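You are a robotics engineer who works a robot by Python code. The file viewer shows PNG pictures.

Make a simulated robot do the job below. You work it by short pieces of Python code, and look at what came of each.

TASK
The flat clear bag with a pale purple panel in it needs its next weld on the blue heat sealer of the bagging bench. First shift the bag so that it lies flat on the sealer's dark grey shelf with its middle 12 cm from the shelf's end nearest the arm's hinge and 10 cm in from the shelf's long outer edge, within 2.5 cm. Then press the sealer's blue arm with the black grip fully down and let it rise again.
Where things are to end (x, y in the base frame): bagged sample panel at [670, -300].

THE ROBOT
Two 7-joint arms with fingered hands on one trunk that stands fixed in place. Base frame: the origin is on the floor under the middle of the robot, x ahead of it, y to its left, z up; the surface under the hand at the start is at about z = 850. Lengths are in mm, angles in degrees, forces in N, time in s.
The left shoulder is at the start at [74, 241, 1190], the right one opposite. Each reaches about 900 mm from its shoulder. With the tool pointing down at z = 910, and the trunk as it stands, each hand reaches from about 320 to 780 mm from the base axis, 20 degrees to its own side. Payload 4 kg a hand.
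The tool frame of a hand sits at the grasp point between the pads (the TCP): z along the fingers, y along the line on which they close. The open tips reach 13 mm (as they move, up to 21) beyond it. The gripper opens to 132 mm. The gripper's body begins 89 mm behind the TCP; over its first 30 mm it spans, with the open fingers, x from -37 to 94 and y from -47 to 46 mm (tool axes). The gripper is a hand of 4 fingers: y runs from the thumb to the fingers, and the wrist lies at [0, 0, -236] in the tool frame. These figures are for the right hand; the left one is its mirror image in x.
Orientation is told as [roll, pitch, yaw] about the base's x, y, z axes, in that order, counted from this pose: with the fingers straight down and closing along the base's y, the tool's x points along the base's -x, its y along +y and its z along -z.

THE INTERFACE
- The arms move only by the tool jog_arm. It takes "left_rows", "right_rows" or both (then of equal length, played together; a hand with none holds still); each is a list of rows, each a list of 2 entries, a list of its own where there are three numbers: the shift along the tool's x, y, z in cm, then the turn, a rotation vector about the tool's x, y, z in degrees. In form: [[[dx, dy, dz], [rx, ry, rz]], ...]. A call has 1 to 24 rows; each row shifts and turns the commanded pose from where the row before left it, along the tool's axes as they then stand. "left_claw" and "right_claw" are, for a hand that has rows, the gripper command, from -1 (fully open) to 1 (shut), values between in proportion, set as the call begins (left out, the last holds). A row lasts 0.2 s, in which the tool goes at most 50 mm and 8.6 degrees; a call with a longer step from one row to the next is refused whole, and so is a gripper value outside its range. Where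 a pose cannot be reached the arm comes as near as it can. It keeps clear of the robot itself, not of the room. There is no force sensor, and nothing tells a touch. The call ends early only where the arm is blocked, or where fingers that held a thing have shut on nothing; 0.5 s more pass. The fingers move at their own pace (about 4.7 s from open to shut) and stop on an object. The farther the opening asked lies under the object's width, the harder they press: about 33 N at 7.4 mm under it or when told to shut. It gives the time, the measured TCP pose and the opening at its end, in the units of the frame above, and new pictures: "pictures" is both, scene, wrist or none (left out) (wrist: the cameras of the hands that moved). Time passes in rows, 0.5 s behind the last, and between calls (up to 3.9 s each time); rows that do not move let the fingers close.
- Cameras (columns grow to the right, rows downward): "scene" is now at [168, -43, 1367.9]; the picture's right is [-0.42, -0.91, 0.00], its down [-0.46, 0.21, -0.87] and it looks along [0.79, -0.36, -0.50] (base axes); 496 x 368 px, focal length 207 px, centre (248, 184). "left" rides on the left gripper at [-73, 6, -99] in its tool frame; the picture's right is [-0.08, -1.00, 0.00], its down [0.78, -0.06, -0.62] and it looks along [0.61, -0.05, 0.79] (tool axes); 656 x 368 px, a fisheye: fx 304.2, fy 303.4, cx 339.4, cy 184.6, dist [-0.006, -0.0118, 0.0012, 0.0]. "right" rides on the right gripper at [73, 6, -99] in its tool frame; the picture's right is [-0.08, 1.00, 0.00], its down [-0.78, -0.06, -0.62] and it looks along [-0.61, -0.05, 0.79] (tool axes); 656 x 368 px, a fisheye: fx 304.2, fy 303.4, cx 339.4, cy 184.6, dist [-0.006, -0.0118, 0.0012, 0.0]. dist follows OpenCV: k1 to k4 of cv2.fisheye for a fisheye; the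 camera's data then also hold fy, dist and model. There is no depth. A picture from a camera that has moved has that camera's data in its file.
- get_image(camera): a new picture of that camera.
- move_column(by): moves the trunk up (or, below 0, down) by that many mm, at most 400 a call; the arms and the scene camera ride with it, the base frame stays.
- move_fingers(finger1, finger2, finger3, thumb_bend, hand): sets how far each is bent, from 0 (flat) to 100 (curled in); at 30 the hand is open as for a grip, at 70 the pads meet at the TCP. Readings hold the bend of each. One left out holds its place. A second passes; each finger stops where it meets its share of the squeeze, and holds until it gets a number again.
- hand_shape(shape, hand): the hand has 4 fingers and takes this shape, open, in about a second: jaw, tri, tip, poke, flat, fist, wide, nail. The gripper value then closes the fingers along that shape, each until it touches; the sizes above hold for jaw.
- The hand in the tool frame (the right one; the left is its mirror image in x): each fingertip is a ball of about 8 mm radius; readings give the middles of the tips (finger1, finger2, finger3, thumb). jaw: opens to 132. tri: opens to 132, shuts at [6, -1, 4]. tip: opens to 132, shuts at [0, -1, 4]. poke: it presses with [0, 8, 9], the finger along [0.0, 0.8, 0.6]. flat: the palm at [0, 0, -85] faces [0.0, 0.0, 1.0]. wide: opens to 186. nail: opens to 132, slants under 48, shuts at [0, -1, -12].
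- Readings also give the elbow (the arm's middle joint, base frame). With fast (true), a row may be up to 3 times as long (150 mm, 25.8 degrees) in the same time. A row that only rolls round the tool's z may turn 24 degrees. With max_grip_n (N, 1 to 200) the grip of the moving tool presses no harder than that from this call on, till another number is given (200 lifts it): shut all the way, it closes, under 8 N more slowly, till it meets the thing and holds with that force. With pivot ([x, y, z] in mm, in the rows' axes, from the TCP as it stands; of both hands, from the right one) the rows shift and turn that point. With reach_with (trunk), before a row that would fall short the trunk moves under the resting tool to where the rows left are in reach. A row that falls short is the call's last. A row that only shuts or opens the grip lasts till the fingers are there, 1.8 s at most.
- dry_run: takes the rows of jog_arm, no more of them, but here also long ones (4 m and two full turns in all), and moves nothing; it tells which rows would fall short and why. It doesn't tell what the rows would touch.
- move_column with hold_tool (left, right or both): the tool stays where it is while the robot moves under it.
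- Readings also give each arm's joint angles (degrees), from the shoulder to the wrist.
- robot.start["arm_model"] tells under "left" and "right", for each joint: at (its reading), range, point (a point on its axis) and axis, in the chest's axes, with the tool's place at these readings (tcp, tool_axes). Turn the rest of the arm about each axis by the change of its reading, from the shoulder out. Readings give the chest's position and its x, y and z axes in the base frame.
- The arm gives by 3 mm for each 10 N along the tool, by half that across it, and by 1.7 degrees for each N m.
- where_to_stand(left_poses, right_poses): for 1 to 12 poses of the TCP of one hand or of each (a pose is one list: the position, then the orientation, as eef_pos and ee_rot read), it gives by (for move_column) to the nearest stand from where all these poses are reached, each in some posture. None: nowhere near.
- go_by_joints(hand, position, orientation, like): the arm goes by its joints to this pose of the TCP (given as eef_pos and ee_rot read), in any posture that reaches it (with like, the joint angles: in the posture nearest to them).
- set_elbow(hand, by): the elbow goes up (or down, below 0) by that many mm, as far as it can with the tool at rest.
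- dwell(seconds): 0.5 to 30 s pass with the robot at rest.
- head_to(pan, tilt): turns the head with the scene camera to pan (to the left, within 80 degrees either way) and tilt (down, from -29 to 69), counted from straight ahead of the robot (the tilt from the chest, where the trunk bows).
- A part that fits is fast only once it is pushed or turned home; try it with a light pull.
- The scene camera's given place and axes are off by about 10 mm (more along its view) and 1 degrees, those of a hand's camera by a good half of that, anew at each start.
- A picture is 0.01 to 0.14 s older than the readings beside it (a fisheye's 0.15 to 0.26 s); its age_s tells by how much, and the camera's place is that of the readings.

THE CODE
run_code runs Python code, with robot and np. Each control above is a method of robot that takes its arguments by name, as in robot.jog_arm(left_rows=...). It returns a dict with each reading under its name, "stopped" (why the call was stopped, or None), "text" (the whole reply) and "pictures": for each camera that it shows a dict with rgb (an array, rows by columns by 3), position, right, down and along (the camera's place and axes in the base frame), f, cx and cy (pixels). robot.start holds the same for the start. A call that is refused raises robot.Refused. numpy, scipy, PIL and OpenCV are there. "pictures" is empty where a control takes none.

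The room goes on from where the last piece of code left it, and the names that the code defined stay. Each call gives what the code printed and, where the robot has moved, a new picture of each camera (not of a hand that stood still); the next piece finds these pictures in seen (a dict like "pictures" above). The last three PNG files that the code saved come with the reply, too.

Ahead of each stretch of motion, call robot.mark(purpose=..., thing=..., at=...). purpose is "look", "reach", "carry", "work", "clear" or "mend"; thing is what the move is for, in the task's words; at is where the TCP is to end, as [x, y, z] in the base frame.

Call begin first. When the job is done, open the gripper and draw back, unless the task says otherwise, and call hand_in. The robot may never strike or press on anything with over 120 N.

Request:
begin()

```text
The code runs in /workdir/runs/start0.
clock: 0.0
left_eef_pos: [389.4, 1.3, 1437.5]
left_ee_rot: [-0.2, -0.2, 0.0]
left_width: 131.7
left_shape: jaw
left_bend: [30.0, 30.0, 30.0, 30.0]
left_fingertips: [[-22.7, 74.2, 5.7], [0.1, 74.5, 5.0], [23.1, 74.2, 5.3], [-0.1, -76.2, 4.2]]
left_joint angles: [169.6, -5.7, 46.8, 49.5, -8.4, -115.2, 133.0]
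left_elbow: [182.3, 186.4, 1508.8]
right_eef_pos: [454.5, -396.7, 1395.4]
right_ee_rot: [0.1, -0.1, 0.0]
right_width: 131.8
right_shape: jaw
right_bend: [30.0, 30.0, 30.0, 30.0]
right_fingertips: [[22.5, 74.0, 4.9], [0.6, 73.7, 5.1], [-22.7, 74.1, 5.0], [-0.1, -75.8, 4.4]]
right_joint angles: [169.6, 1.5, -29.8, 58.7, 6.8, -106.8, -117.2]
right_elbow: [191.1, -267.4, 1510.3]
trunk travel left (down, up): [-203.0, 148.0]
chest position: [54.0, 1.6, 1190.7]
chest axes: [[0.9957, -0.0004, -0.0922], [0.0004, 1.0, 0.0], [0.0922, 0.0, 0.9957]]
head pan, tilt: [-24.5, 30.1]
at 0 s; pictures: scene, right, left
```

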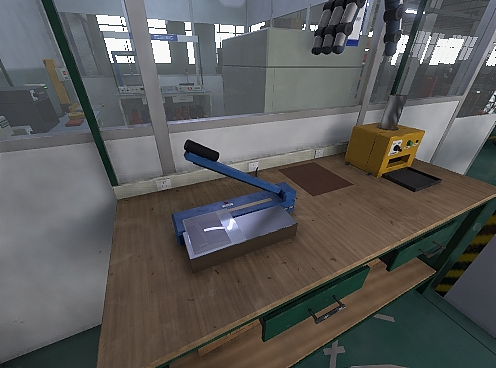

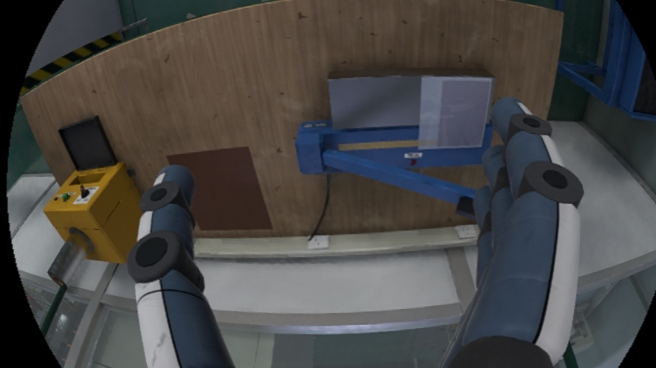

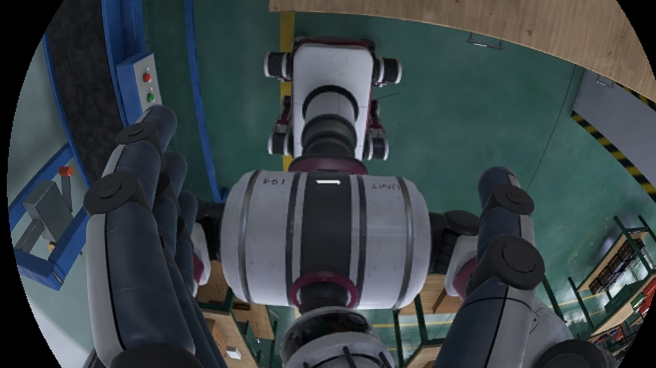

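```python
from PIL import Image
import cv2, pprint
S=robot.start
print(S.keys())
for k,p in S['pictures'].items():
    print(k,{a:b for a,b in p.items() if a!='rgb'})
pprint.pprint(S['arm_model'])
def crop(p,box,s,name):
    im=Image.fromarray(p['rgb']).crop(box); im=im.resize((im.width*s,im.height*s),Image.BICUBIC); im.save(name)
crop(S['pictures']['scene'],(160,125,320,285),7,'a.png')
crop(S['pictures']['right'],(280,50,530,230),5,'b.png')
```

```text
dict_keys(['stopped', 'text', 'clock', 'left_eef_pos', 'left_ee_rot', 'left_width', 'left_shape', 'left_bend', 'left_fingertips', 'left_joint angles', 'left_elbow', 'right_eef_pos', 'right_ee_rot', 'right_width', 'right_shape', 'right_bend', 'right_fingertips', 'right_joint angles', 'right_elbow', 'trunk travel left (down, up)', 'chest position', 'chest axes', 'head pan, tilt', 'pictures', 'arm_model'])
scene {'position': array([ 168. ,  -43. , 1367.9]), 'right': array([-0.4157, -0.9095,  0.    ]), 'down': array([-0.4555,  0.2082, -0.8655]), 'along': array([ 0.7872, -0.3598, -0.5009]), 'f': 206.9, 'cx': 248.0, 'cy': 184.0, 'age_s': 0.043}
right {'position': array([ 381.3, -390. , 1494.4]), 'right': array([ 7.880e-02,  9.968e-01, -3.000e-04]), 'down': array([ 0.7844, -0.0619,  0.6171]), 'along': array([ 0.6151, -0.0489, -0.7869]), 'f': 304.2, 'cx': 339.4, 'cy': 184.6, 'fy': 303.4, 'dist': array([-0.006 , -0.0118,  0.0012,  0.    ]), 'model': 'fisheye', 'age_s': 0.177}
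left {'position': array([ 462.7,    7.2, 1536.2]), 'right': array([ 0.0772, -0.997 ,  0.0023]), 'down': array([-0.7857, -0.0595,  0.6157]), 'along': array([-0.6137, -0.0493, -0.7879]), 'f': 304.2, 'cx': 339.4, 'cy': 184.6, 'fy': 303.4, 'dist': array([-0.006 , -0.0118,  0.0012,  0.    ]), 'model': 'fisheye', 'age_s': 0.178}
{'left': {'at': [169.6, -5.72, 46.82, 49.47, -8.44, -115.17, 132.97],
          'axis': [[0.0, -1.0, 0.0],
                   [-0.9836, 0.0, 0.1806],
                   [-0.1797, 0.0997, -0.9787],
                   [0.7296, 0.6808, -0.0646],
                   [-0.6183, 0.6163, -0.4877],
                   [-0.6788, -0.7316, -0.0639],
                   [-0.0956, 0.0018, 0.9954]],
          'point': [[20.0, 170.2, 0.0],
                    [20.0, 241.2, 0.0],
                    [38.5, 230.9, 100.8],
                    [101.7, 184.9, 329.9],
                    [155.5, 134.5, 405.9],
                    [288.7, 1.7, 510.9],
                    [294.0, 1.6, 456.2]],
          'range': [[-66.0, 170.0],
                    [-23.0, 147.0],
                    [-147.0, 147.0],
                    [2.0, 144.0],
                    [-164.0, 164.0],
                    [-115.0, 115.0],
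                    [-172.0, 172.0]],
          'slides': [False, False, False, False, False, False, False],
          'tcp': [311.3, 1.3, 275.7],
          'tool_axes': [[-0.9954, 0.0002, -0.0956],
                        [0.0004, 1.0, -0.0018],
                        [0.0956, -0.0018, -0.9954]]},
 'right': {'at': [169.6, 1.49, -29.8, 58.7, 6.77, -106.77, -117.21],
           'axis': [[0.0, -1.0, 0.0],
                    [0.9836, 0.0, -0.1806],
                    [0.1805, -0.0259, 0.9832],
                    [0.4929, 0.8675, -0.0676],
                    [0.8211, -0.438, 0.366],
                    [-0.4555, -0.8892, -0.0423],
                    [0.0925, -0.0001, -0.9957]],
           'point': [[20.0, -170.2, 0.0],
                     [20.0, -241.2, 0.0],
                     [38.6, -243.9, 101.2],
                     [107.9, -265.2, 332.3],
                     [182.3, -302.5, 397.6],
                     [359.2, -396.8, 476.5],
                     [364.3, -396.8, 421.7]],
           'range': [[-66.0, 170.0],
                     [-23.0, 147.0],
                     [-147.0, 147.0],
                     [2.0, 144.0],
                     [-164.0, 164.0],
                     [-115.0, 115.0],
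                     [-172.0, 172.0]],
           'slides': [False, False, False, False, False, False, False],
           'tcp': [381.1, -396.8, 241.2],
           'tool_axes': [[-0.9957, 0.0003, -0.0925],
                         [0.0003, 1.0, 0.0],
                         [0.0925, -0.0001, -0.9957]]}}
at 0 s; pictures: a.png, b.png
```

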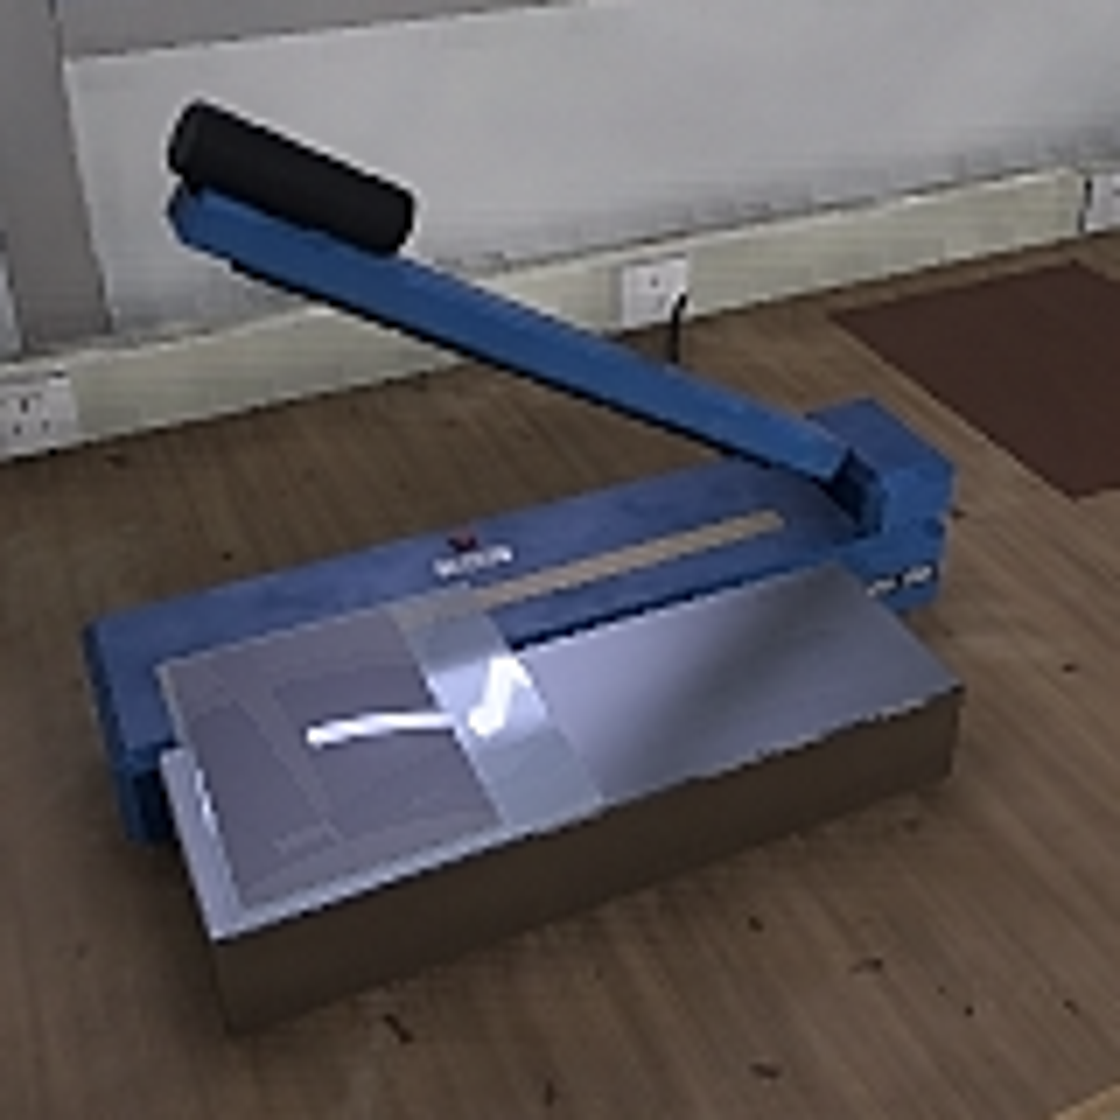

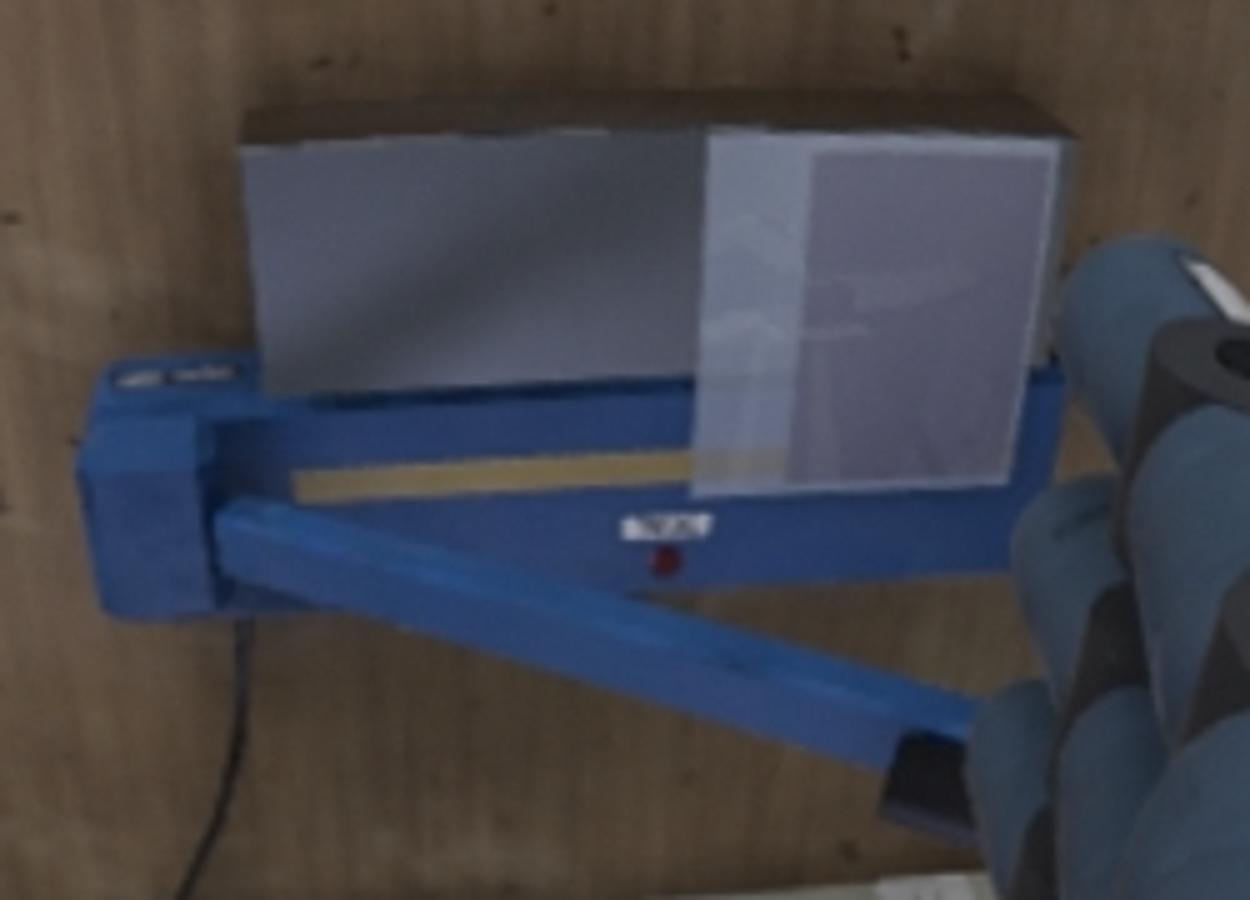

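```python
def ray(p,u,v):
    if p.get('model')=='fisheye':
        K=np.array([[p['f'],0,p['cx']],[0,p['fy'],p['cy']],[0,0,1]])
        x,y=cv2.fisheye.undistortPoints(np.array([[[u,v]]],float),K,np.array(p['dist'],float))[0,0]
    else:
        x,y=(u-p['cx'])/p['f'],(v-p['cy'])/p['f']
    d=x*np.array(p['right'])+y*np.array(p['down'])+np.array(p['along'])
    return np.array(p['position'],float),d/np.linalg.norm(d)
def proj(p,X):
    d=np.array(X,float)-p['position']; x,y,z=d@p['right'],d@p['down'],d@p['along']
    if p.get('model')=='fisheye':
        r=np.hypot(x,y); th=np.arctan2(r,z); k=p['dist']
        td=th*(1+k[0]*th**2+k[1]*th**4+k[2]*th**6+k[3]*th**8)
        return np.array([p['cx']+p['f']*td*x/r,p['cy']+p['fy']*td*y/r])
    return np.array([p['cx']+p['f']*x/z,p['cy']+p['f']*y/z])
def onz(p,u,v,z):
    o,d=ray(p,u,v); return o+d*(z-o[2])/d[2]
def tri(*rs):
    A=np.zeros((3,3));b=np.zeros(3)
    for o,d in rs:
        M=np.eye(3)-np.outer(d,d);A+=M;b+=M@o
    X=np.linalg.solve(A,b)
    return X,[np.linalg.norm(np.cross(X-o,d)) for o,d in rs]
np.set_printoptions(precision=1,suppress=True)
sc=S['pictures']['scene'];rc=S['pictures']['right']
A=lambda x,y:(160+x/7,125+y/7)
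B=lambda x,y:(280+x/5,50+y/5)
pts={'shelf outer hinge':((963,685),(240,148)),
'shelf outer far':((216,941),(1078,137)),
'shelf inner hinge':((835,560),(266,396)),
'shelf bottom hinge':((948,774),(246,112)),
'shelf bottom far':((231,1036),(1022,96)),
'bag outer hinge':((603,803),(708,131)),
'bag inner hinge':((468,583),(691,497)),
'bag inner far':((155,667),(1008,484)),
'bag outer far':((240,922),(1060,143)),
'strip hinge':((778,517),(295,488)),
'red':((463,543),(665,560)),
'grip lower end':((405,225),(895,780)),
'spot':((398,1027),(902,42)),
'spot2':((868,965),(322,63)),
'housing':((953,462),(80,470)),
'housing2':((868,398),(103,612)),
}
for k,(a,b) in pts.items():
    X,e=tri(ray(sc,*A(*a)),ray(rc,*B(*b)))
    print(k,X,np.array(e), 'on920',onz(sc,*A(*a),920),onz(rc,*B(*b),920))
```

```text
shelf outer hinge [ 580.7 -423.3  904. ] [8.6 8.6] on920 [ 574.5 -406.6  920. ] [ 568.3 -427.3  920. ]
shelf outer far [577.2 -64.2 908. ] [4.9 4.9] on920 [571.7 -60.9 920. ] [569.4 -75.2 920. ]
shelf inner hinge [ 697.2 -423.5  900.8] [8. 8.] on920 [ 683.9 -405.3  920. ] [ 680.1 -427.   920. ]
shelf bottom hinge [ 582.6 -423.3  845. ] [7.9 7.9] on920 [ 529.5 -365.7  920. ] [ 553.5 -423.6  920. ]
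shelf bottom far [578.6 -63.7 848.7] [6.5 6.5] on920 [528.  -57.6 920. ] [ 552.3 -104.6  920. ]
bag outer hinge [ 581.1 -232.6  905.5] [7.5 7.5] on920 [ 575.8 -223.4  920. ] [ 570.2 -241.7  920. ]
bag inner hinge [ 759.1 -232.   903.5] [5.6 5.6] on920 [ 745.  -223.2  920. ] [ 743.4 -240.5  920. ]
bag inner far [757.3 -69.6 904.9] [4.8 4.8] on920 [744.2 -66.2 920. ] [743.3 -82.1 920. ]
bag outer far [579.5 -74.5 911.1] [5.1 5.1] on920 [576.9 -71.1 920. ] [572.6 -83.7 920. ]
strip hinge [ 744.6 -414.7  902.1] [7.7 7.7] on920 [ 731.2 -398.3  920. ] [ 726.8 -418.4  920. ]
red [ 794.8 -242.1  903.1] [6.1 6.1] on920 [ 779.7 -232.7  920. ] [ 777.2 -250.6  920. ]
grip lower end [ 740.9 -205.3 1120.2] [2.5 2.5] on920 [1213.4 -336.2  920. ] [ 928.9 -110.   920. ]
spot [ 555.3 -127.3  847.4] [6.6 6.6] on920 [ 506.9 -112.5  920. ] [ 531.2 -161.3  920. ]
spot2 [ 594.9 -392.3  708.8] [2.7 2.7] on920 [ 459.8 -279.5  920. ] [ 535.8 -392.8  920. ]
housing [ 706.9 -503.6  937.5] [8.2 8.2] on920 [ 738.3 -519.8  920. ] [ 709.5 -511.8  920. ]
housing2 [ 787.4 -503.8  934.8] [11.6 11.6] on920 [ 823.2 -516.6  920. ] [ 786.9 -513.3  920. ]
at 0 s; pictures: none, as the robot has not moved
```

```python
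from scipy.spatial.transform import Rotation as Rot, Slerp
def onx(p,u,v,x):
    o,d=ray(p,u,v); return o+d*(x-o[0])/d[0]
for k,a in {'grip top end centre':(186,137),'grip low end':(400,222),'grip top upper':(205,100),'grip top lower':(410,190),'arm root':(840,470),'arm end':(180,215)}.items():
    print(k,onx(sc,*A(*a),745))
R0=np.diag([-1.,1,-1])
def Rm(rpy): return Rot.from_euler('xyz',rpy,degrees=True).as_matrix()@R0
def rows_for(poses,p0,Rr0):
    rows=[];p=np.array(p0,float);R=Rr0
    for q,Q in poses:
        rows.append([list(map(float,R.T@(np.array(q)-p)/10)),list(map(float,Rot.from_matrix(R.T@Q).as_rotvec(degrees=True)))])
        p=np.array(q,float);R=Q
    return rows
p0=np.array(S['right_eef_pos']);Rs=Rm(S['right_ee_rot'])
for pit in (0,-10):
  poses=[((600,-170,1080),Rm([0,pit,0])),((650,-135,925),Rm([0,pit,0])),((650,-285,925),Rm([0,pit,0])),((640,-250,1150),Rm([0,pit,0])),((745,-160,1200),Rm([0,pit,0])),((745,-100,990),Rm([0,pit,0]))]
  print(robot.dry_run(right_rows=rows_for(poses,p0,Rs))['text'])
print(Rm([0,-10,0]))
```

```text
grip top end centre [ 745.  -117.9 1173.5]
grip low end [ 745.  -202.7 1122.5]
grip top upper [ 745.  -127.3 1187.5]
grip top lower [ 745.  -208.3 1136.4]
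arm root [ 745.  -445.9  930.1]
arm end [ 745.  -110.8 1141.4]
right hand would fall short: row 5, 6 (row 5: the arm is stretched; short by 69.0 mm and 0.0 degrees; the last pose is in reach with the trunk moved by -200.0 mm; with reach_with the robot looks for a place from which the rows are in reach)
right fingertips at the last pose, as now bent (base frame): [[723.0, -27.0, 985.0], [746.0, -27.0, 985.0], [769.0, -27.0, 985.0], [746.0, -176.0, 987.0]]
right hand would fall short: row 5, 6 (row 5: the arm is stretched; short by 23.0 mm and 0.0 degrees; another posture of the arm reaches the last pose; with reach_with the robot looks for a place from which the rows are in reach)
right fingertips at the last pose, as now bent (base frame): [[724.0, -27.0, 981.0], [746.0, -27.0, 985.0], [769.0, -27.0, 989.0], [746.0, -176.0, 987.0]]
[[-1.   0.   0.2]
 [ 0.   1.   0. ]
 [-0.2  0.  -1. ]]
at 0 s; pictures: scene
```

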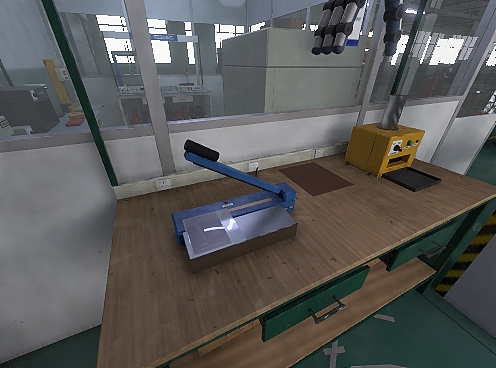

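```python
cmd={'p':p0.copy(),'R':Rs.copy()}
log=[]
def ease(n):
    t=np.arange(1,n+1)/n
    return 0.5*t+0.5*(1-np.cos(np.pi*t))/2
def line(p,R,n,pa=None,Ra=None):
    pa=cmd['p'] if pa is None else np.array(pa,float); Ra=cmd['R'] if Ra is None else Ra
    sl=Slerp([0,1],Rot.from_matrix([Ra,R]))
    return [(pa+(np.array(p,float)-pa)*s, sl(min(s,1)).as_matrix()) for s in ease(n)]
def play(poses,**kw):
    rows=rows_for(poses,cmd['p'],cmd['R'])
    r=robot.jog_arm(right_rows=rows,**kw)
    cmd['p']=np.array(poses[-1][0],float);cmd['R']=poses[-1][1]
    log.append(r)
    print('stopped',r['stopped'],'t',r['clock'],'cmd',cmd['p'],'meas',r['right_eef_pos'],r['right_ee_rot'],'w',r['right_width'])
    print(' tips',r['right_fingertips'],'bend',r['right_bend'],'\n joints',r['right_joint angles'],'elbow',r['right_elbow'],'chest',r['chest position'])
    return r
poses=line((615,-160,1050),Rm([0,0,0]),13)
print(robot.dry_run(right_rows=rows_for(poses,cmd['p'],cmd['R']))['text'])
robot.mark(purpose='reach',thing='flat clear bag with the pale purple panel',at=[640,-133,925])
r=play(poses,right_claw=0.1,pictures='both')
P1=r['pictures']
crop(P1['right'],(0,0,656,368),2,'a.png');crop(P1['scene'],(140,60,400,300),4,'b.png')
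```

```text
every row is in reach
right fingertips at the last pose, as now bent (base frame): [[593.0, -87.0, 1046.0], [616.0, -87.0, 1046.0], [639.0, -87.0, 1046.0], [616.0, -236.0, 1047.0]]
stopped None t 3.1 cmd [ 615. -160. 1050.] meas [614.4, -159.4, 1052.2] [0.1, -0.1, 0.0] w 59.0
 tips [[23.1, 37.4, 5.2], [0.1, 37.3, 5.2], [-23.3, 36.9, 4.7], [-0.3, -39.1, 1.9]] bend [52.0, 52.0, 52.0, 52.0] 
 joints [142.6, -12.1, -2.2, 76.4, 11.8, -61.0, -89.1] elbow [326.1, -172.5, 1416.3] chest [53.5, 0.7, 1190.7]
at 3 s; pictures: scene, right, a.png, b.png
```

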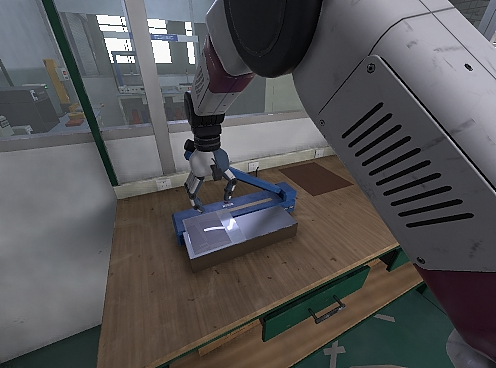

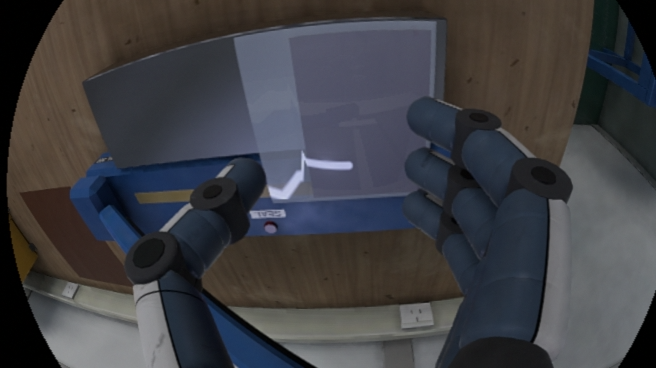

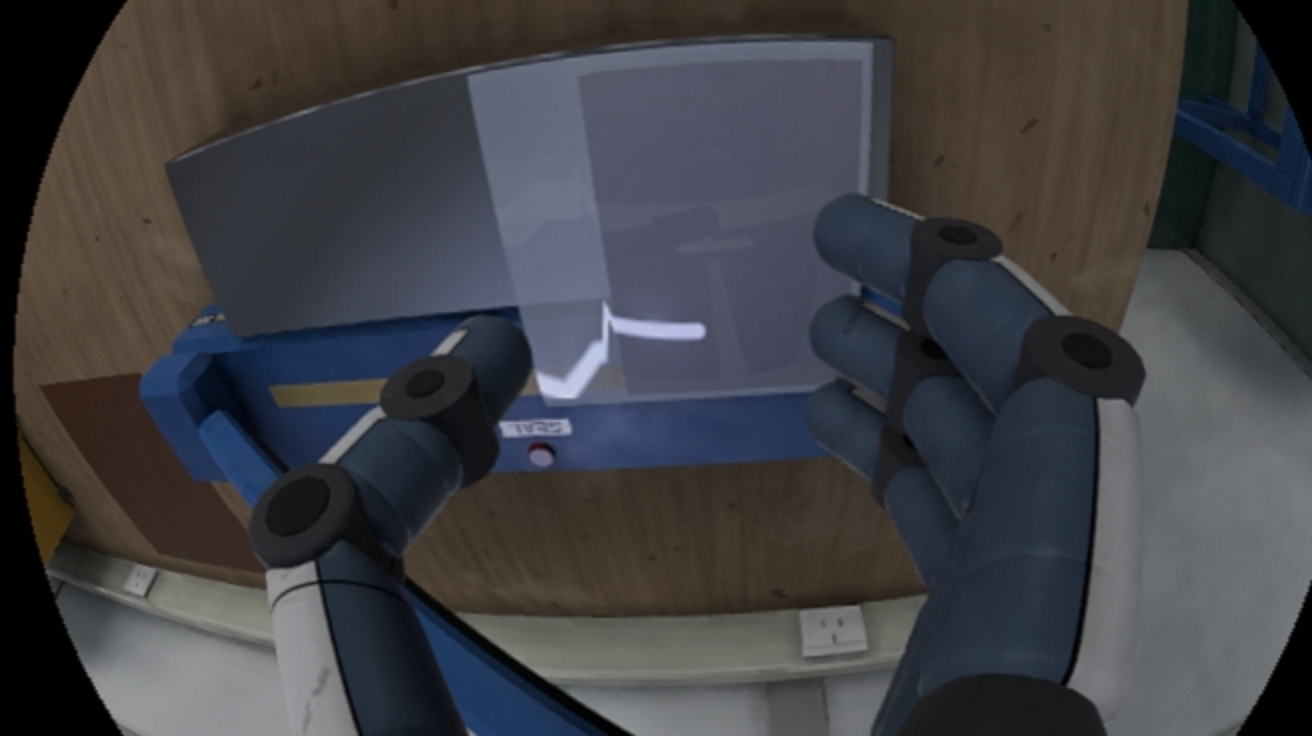

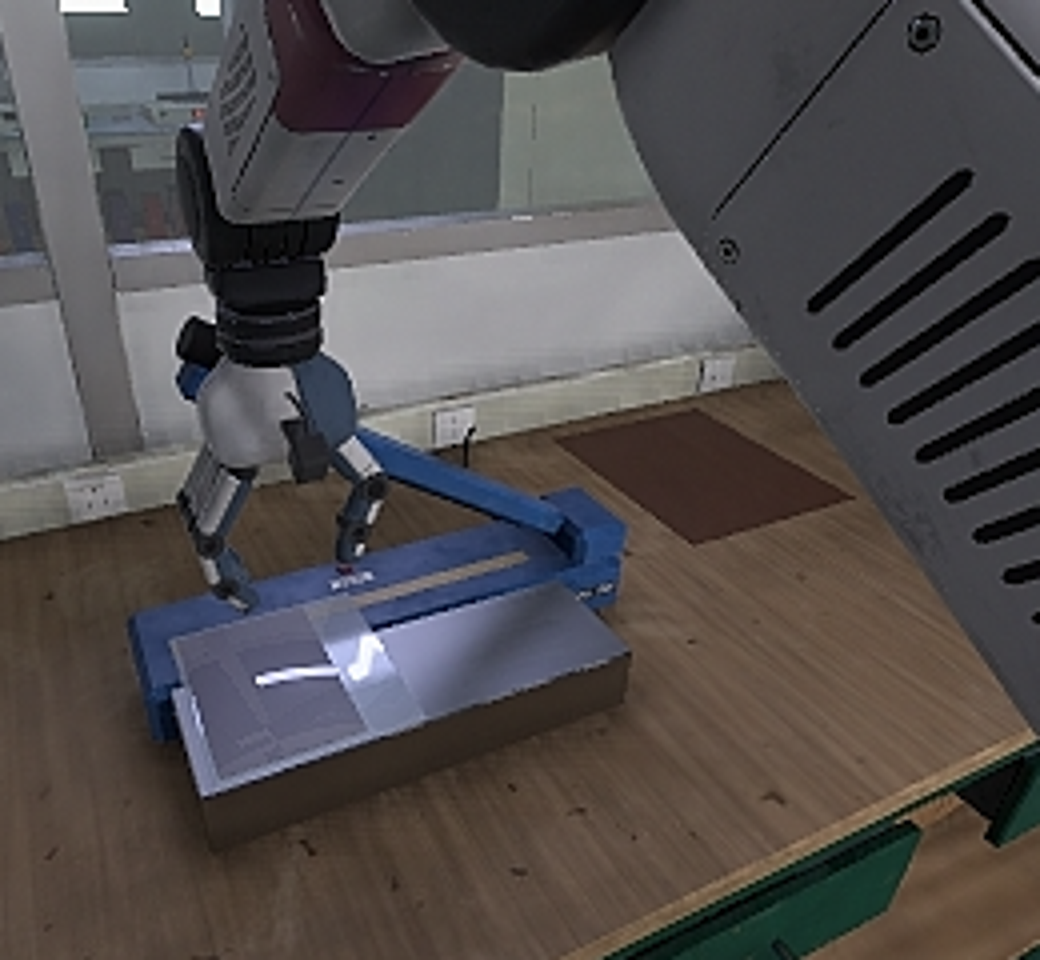

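```python
g=robot.get_image(camera='right'); print(g['text'])
W1=g['pictures']['right']; print({a:b for a,b in W1.items() if a!='rgb'})
crop(W1,(60,0,300,250),5,'a.png');crop(W1,(240,0,480,250),5,'b.png');crop(rc,(0,0,656,368),2,'c.png')
```

```text
taken
{'position': array([ 542.8, -154.5, 1148. ]), 'right': array([ 0.1,  1. , -0. ]), 'down': array([ 0.8, -0.1,  0.6]), 'along': array([ 0.6, -0. , -0.8]), 'f': 304.2, 'cx': 339.4, 'cy': 184.6, 'fy': 303.4, 'dist': array([-0., -0.,  0.,  0.]), 'model': 'fisheye', 'age_s': 0.18}
at 3 s; pictures: a.png, b.png, c.png
```

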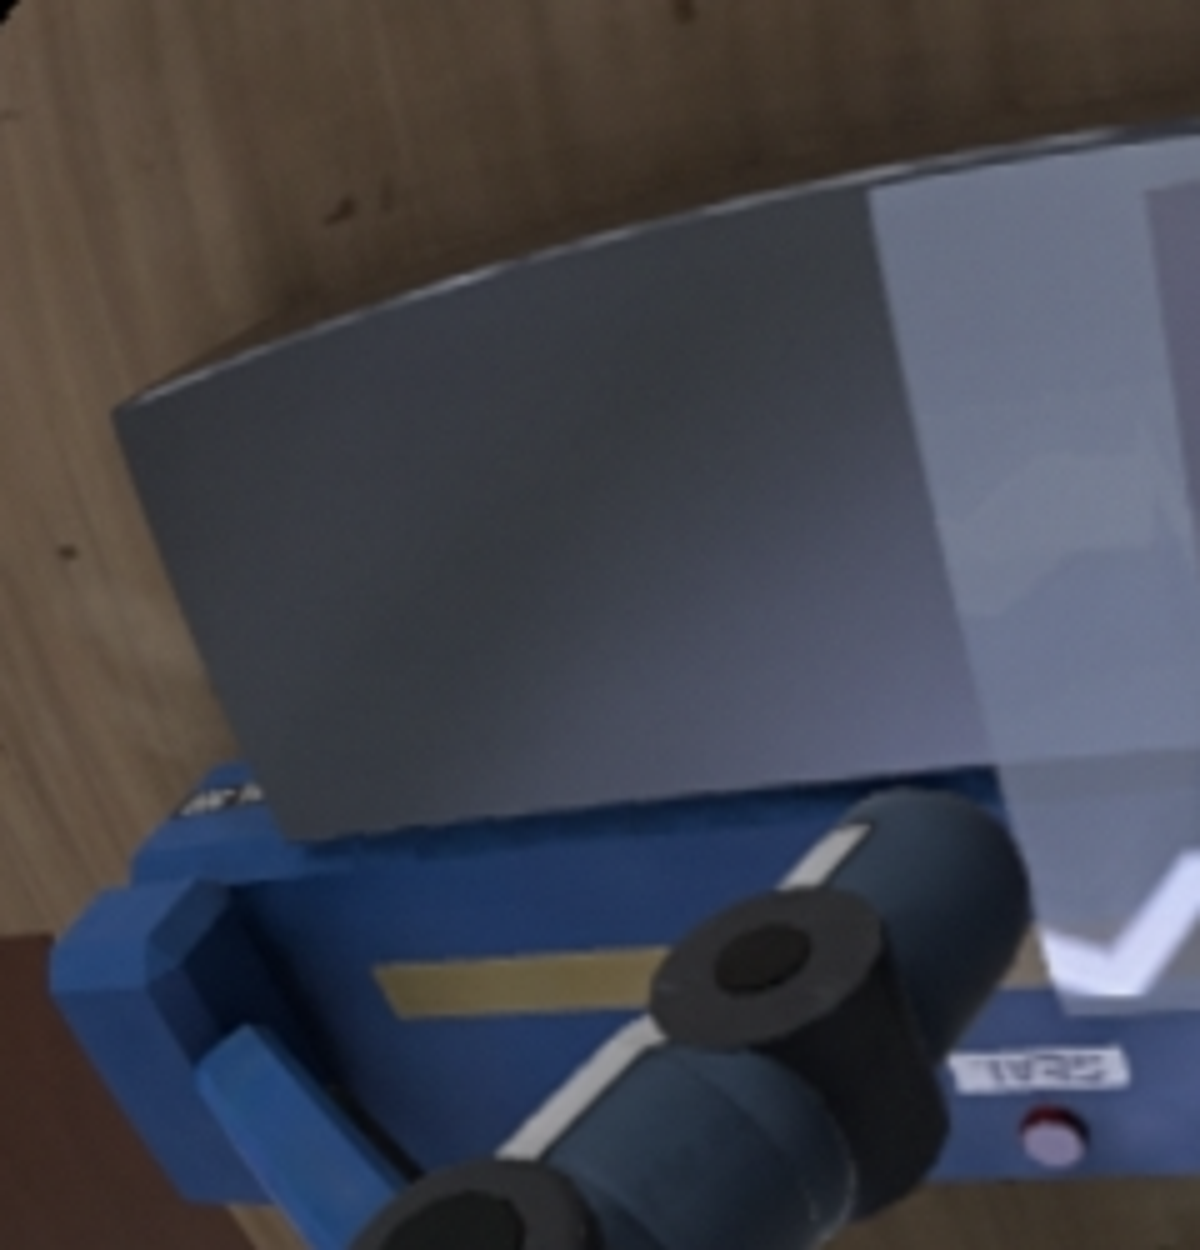

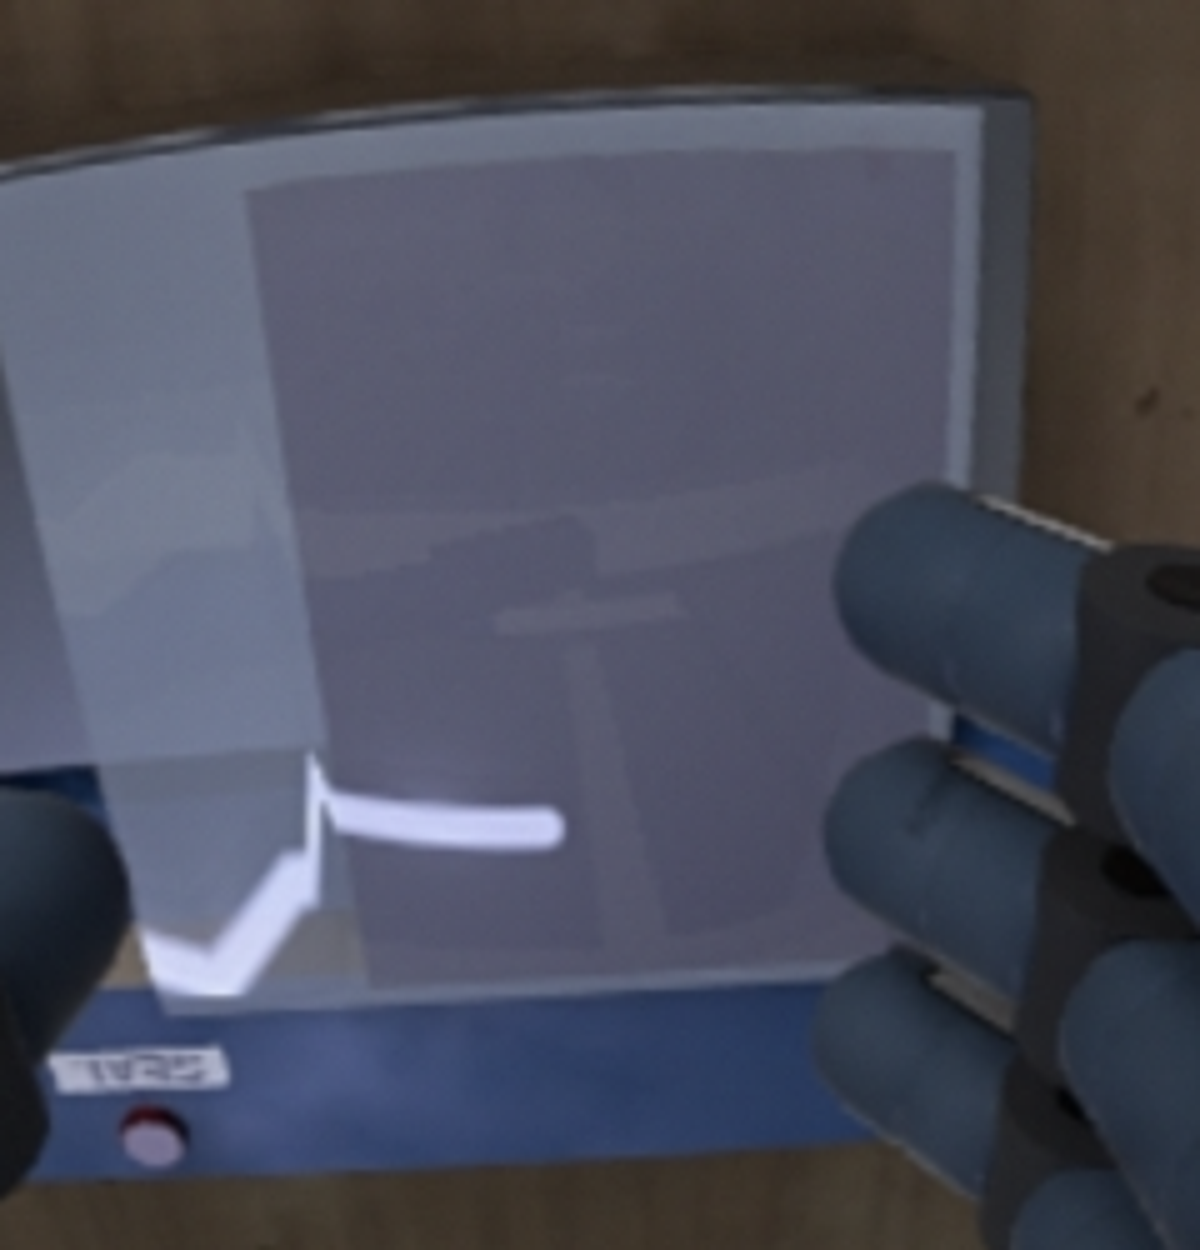

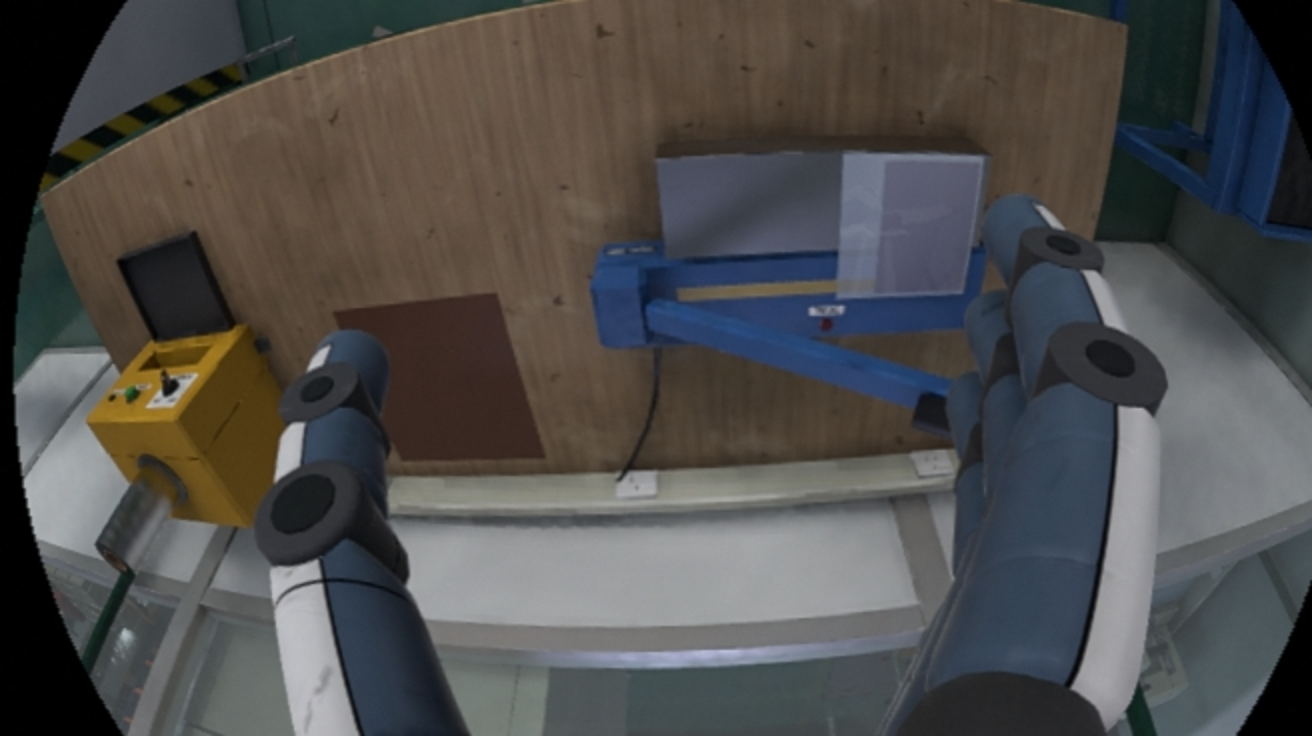

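```python
from scipy.optimize import least_squares
C=lambda x,y:(60+x/5,y/5); D=lambda x,y:(240+x/5,y/5); H=lambda x,y:(x/2,y/2)
views={'s':(sc,'S'),'r0':(rc,'R'),'r1':(W1,'R')}
obs={
'shelf outer hinge':{'s':A(963,685),'r0':B(240,148),'r1':C(111,412)},
'shelf outer far':{'s':A(216,941),'r0':B(1078,137),'r1':D(1033,95)},
'shelf inner hinge':{'s':A(835,560),'r0':B(266,396),'r1':C(288,842)},
'bag outer hinge':{'s':A(603,803),'r0':B(708,131),'r1':C(868,190)},
'bag inner hinge':{'s':A(468,583),'r0':B(691,497),'r1':C(1065,1016)},
'bag outer far':{'r0':B(1060,141),'r1':D(982,106)},
'bag inner far':{'s':A(155,667),'r0':B(1008,484)},
'panel outer hinge':{'s':A(503,822),'r0':B(812,152),'r1':D(246,192)},
'panel outer far':{'s':A(243,908),'r0':B(1051,155),'r1':D(956,151)},
'panel inner hinge':{'r0':B(785,482),'r1':D(372,990)},
'strip hinge':{'s':A(778,517),'r0':B(295,488),'r1':C(386,993)},
'red':{'s':A(463,543),'r0':B(665,560),'r1':C(1054,1137)},
'spot2':{'r0':B(322,63),'r1':C(341,211)},
'spot3':{'r0':B(10,218),'r1':C(67,552)},
'spot':{'s':A(398,1027),'r0':B(902,42)},
'mat':{'s':A(1078,499),'r0':H(497,293),'r1':H(40,385)},
'socket1':{'s':A(655,290),'r0':H(637,486),'r1':H(140,580)},
'socket2':{'s':A(28,412),'r0':H(932,464),'r1':H(833,632)},
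'grip lower end':{'s':A(400,222),'r0':B(895,780)},
}
def adj(p,e):
    M=np.array([p['right'],p['down'],p['along']]).T
    M2=M@Rot.from_rotvec(e[3:],degrees=True).as_matrix()
    q=dict(p);q['position']=p['position']+M@e[:3];q['right'],q['down'],q['along']=M2.T
    return q
def tipw(r,i):
    return np.array(r['right_eef_pos'])+Rm(r['right_ee_rot'])@np.array(r['right_fingertips'][i])
# fingertip centres seen in the wrist camera (tool-fixed), expressed with the start pose
tipobs=[([23,37.3,5.1],D(935,585)),([0,37.3,5.1],D(915,828)),([-23,37.3,5.1],D(890,1030)),([0,-39.1,1.9],C(925,885))]
def ba(usetips=True,flat=True):
    names=list(obs)
    X0=[tri(*[ray(views[v][0],*uv) for v,uv in obs[n].items()])[0] for n in names]
    def f(x):
        E={'S':x[:6],'R':x[6:12]};X=x[12:].reshape(-1,3)
        V={k:adj(p,E[c]) for k,(p,c) in views.items()}
        res=[x[:3]/7,x[3:6]/0.8,x[6:9]/4,x[9:12]/0.5]
        for n,P in zip(names,X):
            for v,uv in obs[n].items(): res.append((proj(V[v],P)-uv)/0.6)
        if usetips:
            for t,uv in tipobs: res.append((proj(V['r0'],p0+Rs@np.array(t))-uv)/3)
        if flat:
            for pre in ('shelf','panel',('spot','mat')):
                z=np.array([P[2] for n,P in zip(names,X) if n.startswith(pre)]);res.append((z-z.mean())/0.5)
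        return np.concatenate(res)
    s=least_squares(f,np.r_[np.zeros(12),np.ravel(X0)],loss='soft_l1')
    print('cost',s.cost,'S',s.x[:6],'R',s.x[6:12])
    X=dict(zip(names,s.x[12:].reshape(-1,3)))
    for n in names: print('  ',n,X[n])
    return s.x[:6],s.x[6:12],X
ba(False);ES,ER,X=ba(True)
```

```text
cost 228.80776273503002 S [ 6.6 -0.2 -7.6 -0.1  0.9  0. ] R [ 1.   0.9  2.1  0.2 -0.4  0.1]
   shelf outer hinge [ 572.7 -430.4  906.4]
   shelf outer far [573.7 -72.6 906.5]
   shelf inner hinge [ 686.1 -430.7  906.4]
   bag outer hinge [ 575.4 -241.7  908. ]
   bag inner hinge [ 748.3 -242.2  909.6]
   bag outer far [575.3 -82.4 910.5]
   bag inner far [750.6 -80.7 907.3]
   panel outer hinge [ 583.3 -196.8  909.3]
   panel outer far [583.  -86.2 909.3]
   panel inner hinge [ 744.3 -197.1  909.3]
   strip hinge [ 732.2 -422.2  908.1]
   red [ 782.6 -252.6  911.3]
   spot2 [ 554.1 -395.2  848.1]
   spot3 [ 613.1 -540.7  848. ]
   spot [ 550.5 -135.9  848.1]
   mat [ 743.7 -660.5  848.3]
   socket1 [ 742.4 -461.3 1048. ]
   socket2 [1076.1  -52.5  884.3]
   grip lower end [ 731.6 -214.3 1125.6]
cost 229.75049976634722 S [ 7.4  0.  -9.6 -0.1  0.8 -0. ] R [ 1.7 -0.1  0.1  0.1 -0.3 -0. ]
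   shelf outer hinge [ 571.5 -429.6  907.6]
   shelf outer far [571.8 -72.  907.8]
   shelf inner hinge [ 684.9 -429.8  907.7]
   bag outer hinge [ 573.9 -241.   909.2]
   bag inner hinge [ 746.7 -241.1  910.9]
   bag outer far [573.5 -81.7 911.5]
   bag inner far [748.7 -79.7 908.7]
   panel outer hinge [ 581.6 -196.   910.5]
   panel outer far [581.1 -85.5 910.5]
   panel inner hinge [ 742.7 -196.1  910.5]
   strip hinge [ 731.  -421.1  909.5]
   red [ 781.  -251.5  912.7]
   spot2 [ 552.9 -394.5  849.3]
   spot3 [ 612.1 -540.   849.2]
   spot [ 548.8 -135.3  849.3]
   mat [ 743.1 -659.5  849.5]
   socket1 [ 741.1 -460.1 1049.4]
   socket2 [1074.2  -50.9  885.9]
   grip lower end [ 729.6 -213.1 1126.9]
at 3 s; pictures: none, as the robot has not moved
```

```python
obs['socket1'].pop('r1')
ba(False);ES,ER,X=ba(True)
scA=adj(sc,ES)
for k,a in {'grip top end centre':(186,137),'grip low end':(400,222),'grip top upper':(205,100),'grip top lower':(410,190),'arm root':(840,470),'arm end':(180,215)}.items():
    print(k,onx(scA,*A(*a),X['strip hinge'][0]))
```

```text
cost 96.10262650004918 S [ 7.3  0.1 -5.9 -0.1  0.8  0. ] R [ 1.2  1.   1.8  0.2 -0.4  0.1]
   shelf outer hinge [ 572.8 -429.9  906.9]
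   shelf outer far [573.6 -72.5 907. ]
   shelf inner hinge [ 686.1 -430.2  906.9]
   bag outer hinge [ 575.4 -241.5  908.5]
   bag inner hinge [ 748.3 -241.9  909.9]
   bag outer far [575.2 -82.5 911.5]
   bag inner far [750.9 -80.2 907.4]
   panel outer hinge [ 583.2 -196.5  909.8]
   panel outer far [582.9 -86.1 909.9]
   panel inner hinge [ 744.2 -196.9  909.9]
   strip hinge [ 732.2 -421.8  908.5]
   red [ 782.6 -252.3  911.7]
   spot2 [ 554.2 -394.9  848.5]
   spot3 [ 613.2 -540.4  848.4]
   spot [ 550.7 -135.7  848.5]
   mat [ 744.2 -658.5  848.7]
   socket1 [1072.6 -513.4  887.1]
   socket2 [1076.8  -51.9  884.4]
   grip lower end [ 732.2 -213.7 1125.2]
cost 97.0224115642351 S [ 8.2  0.5 -7.6 -0.1  0.7 -0. ] R [ 1.7 -0.1  0.1  0.1 -0.3 -0. ]
   shelf outer hinge [ 571.6 -429.2  907.8]
   shelf outer far [571.8 -72.1 908. ]
   shelf inner hinge [ 684.9 -429.5  907.9]
   bag outer hinge [ 573.9 -240.8  909.4]
   bag inner hinge [ 746.8 -241.   911. ]
   bag outer far [573.4 -81.9 912.3]
   bag inner far [749.  -79.4 908.5]
   panel outer hinge [ 581.7 -195.9  910.8]
   panel outer far [581.1 -85.6 910.8]
   panel inner hinge [ 742.6 -196.   910.8]
   strip hinge [ 731.  -420.9  909.6]
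   red [ 781.1 -251.4  912.8]
   spot2 [ 553.  -394.3  849.4]
   spot3 [ 612.2 -539.8  849.4]
   spot [ 549.  -135.3  849.5]
   mat [ 743.6 -657.7  849.7]
   socket1 [1072.1 -512.1  888.1]
   socket2 [1075.   -50.6  885.7]
   grip lower end [ 730.3 -212.8 1126.3]
grip top end centre [ 731.  -128.8 1175.8]
grip low end [ 731.  -213.7 1125. ]
grip top upper [ 731.  -138.1 1189.7]
grip top lower [ 731.  -219.2 1138.9]
arm root [ 731.  -459.5  931.9]
arm end [ 731.  -121.9 1143.8]
at 3 s; pictures: none, as the robot has not moved
```

```python
Rd=Rm([2.4,0,0])
zs=[1035,1008,980,956,939,929,923,920]
fr=[0.15,0.42,0.7,0.9,1,1,1,1]
pa=cmd['p'].copy()
poses=[((pa[0]+(632-pa[0])*f,pa[1]+(-140-pa[1])*f,z),Rm([2.4*f,0,0])) for z,f in zip(zs,fr)]
robot.mark(purpose='reach',thing='flat clear bag with the pale purple panel',at=[632,-140,920])
r=play(poses,pictures='both')
print([tipw(r,i) for i in range(4)])
P2=r['pictures']
crop(P2['right'],(0,0,656,368),2,'a.png');crop(P2['scene'],(150,120,330,290),6,'b.png')
```

```text
stopped None t 5.0 cmd [ 632. -140.  920.] meas [631.9, -142.1, 926.1] [1.3, -0.2, -0.3] w 59.0
 tips [[23.1, 37.4, 5.2], [0.1, 37.3, 5.2], [-23.3, 36.9, 4.7], [0.1, -38.0, 3.0]] bend [52.0, 52.0, 52.0, 51.0] 
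 joints [127.9, -12.3, -1.0, 72.6, 11.4, -49.8, -87.3] elbow [374.6, -171.9, 1344.8] chest [52.3, 0.5, 1191.7]
[array([ 609. , -104.5,  921.7]), array([ 632. , -104.7,  921.7]), array([ 655.4, -105.2,  922.3]), array([ 631.6, -180. ,  922.2])]
at 5 s; pictures: scene, right, a.png, b.png
```

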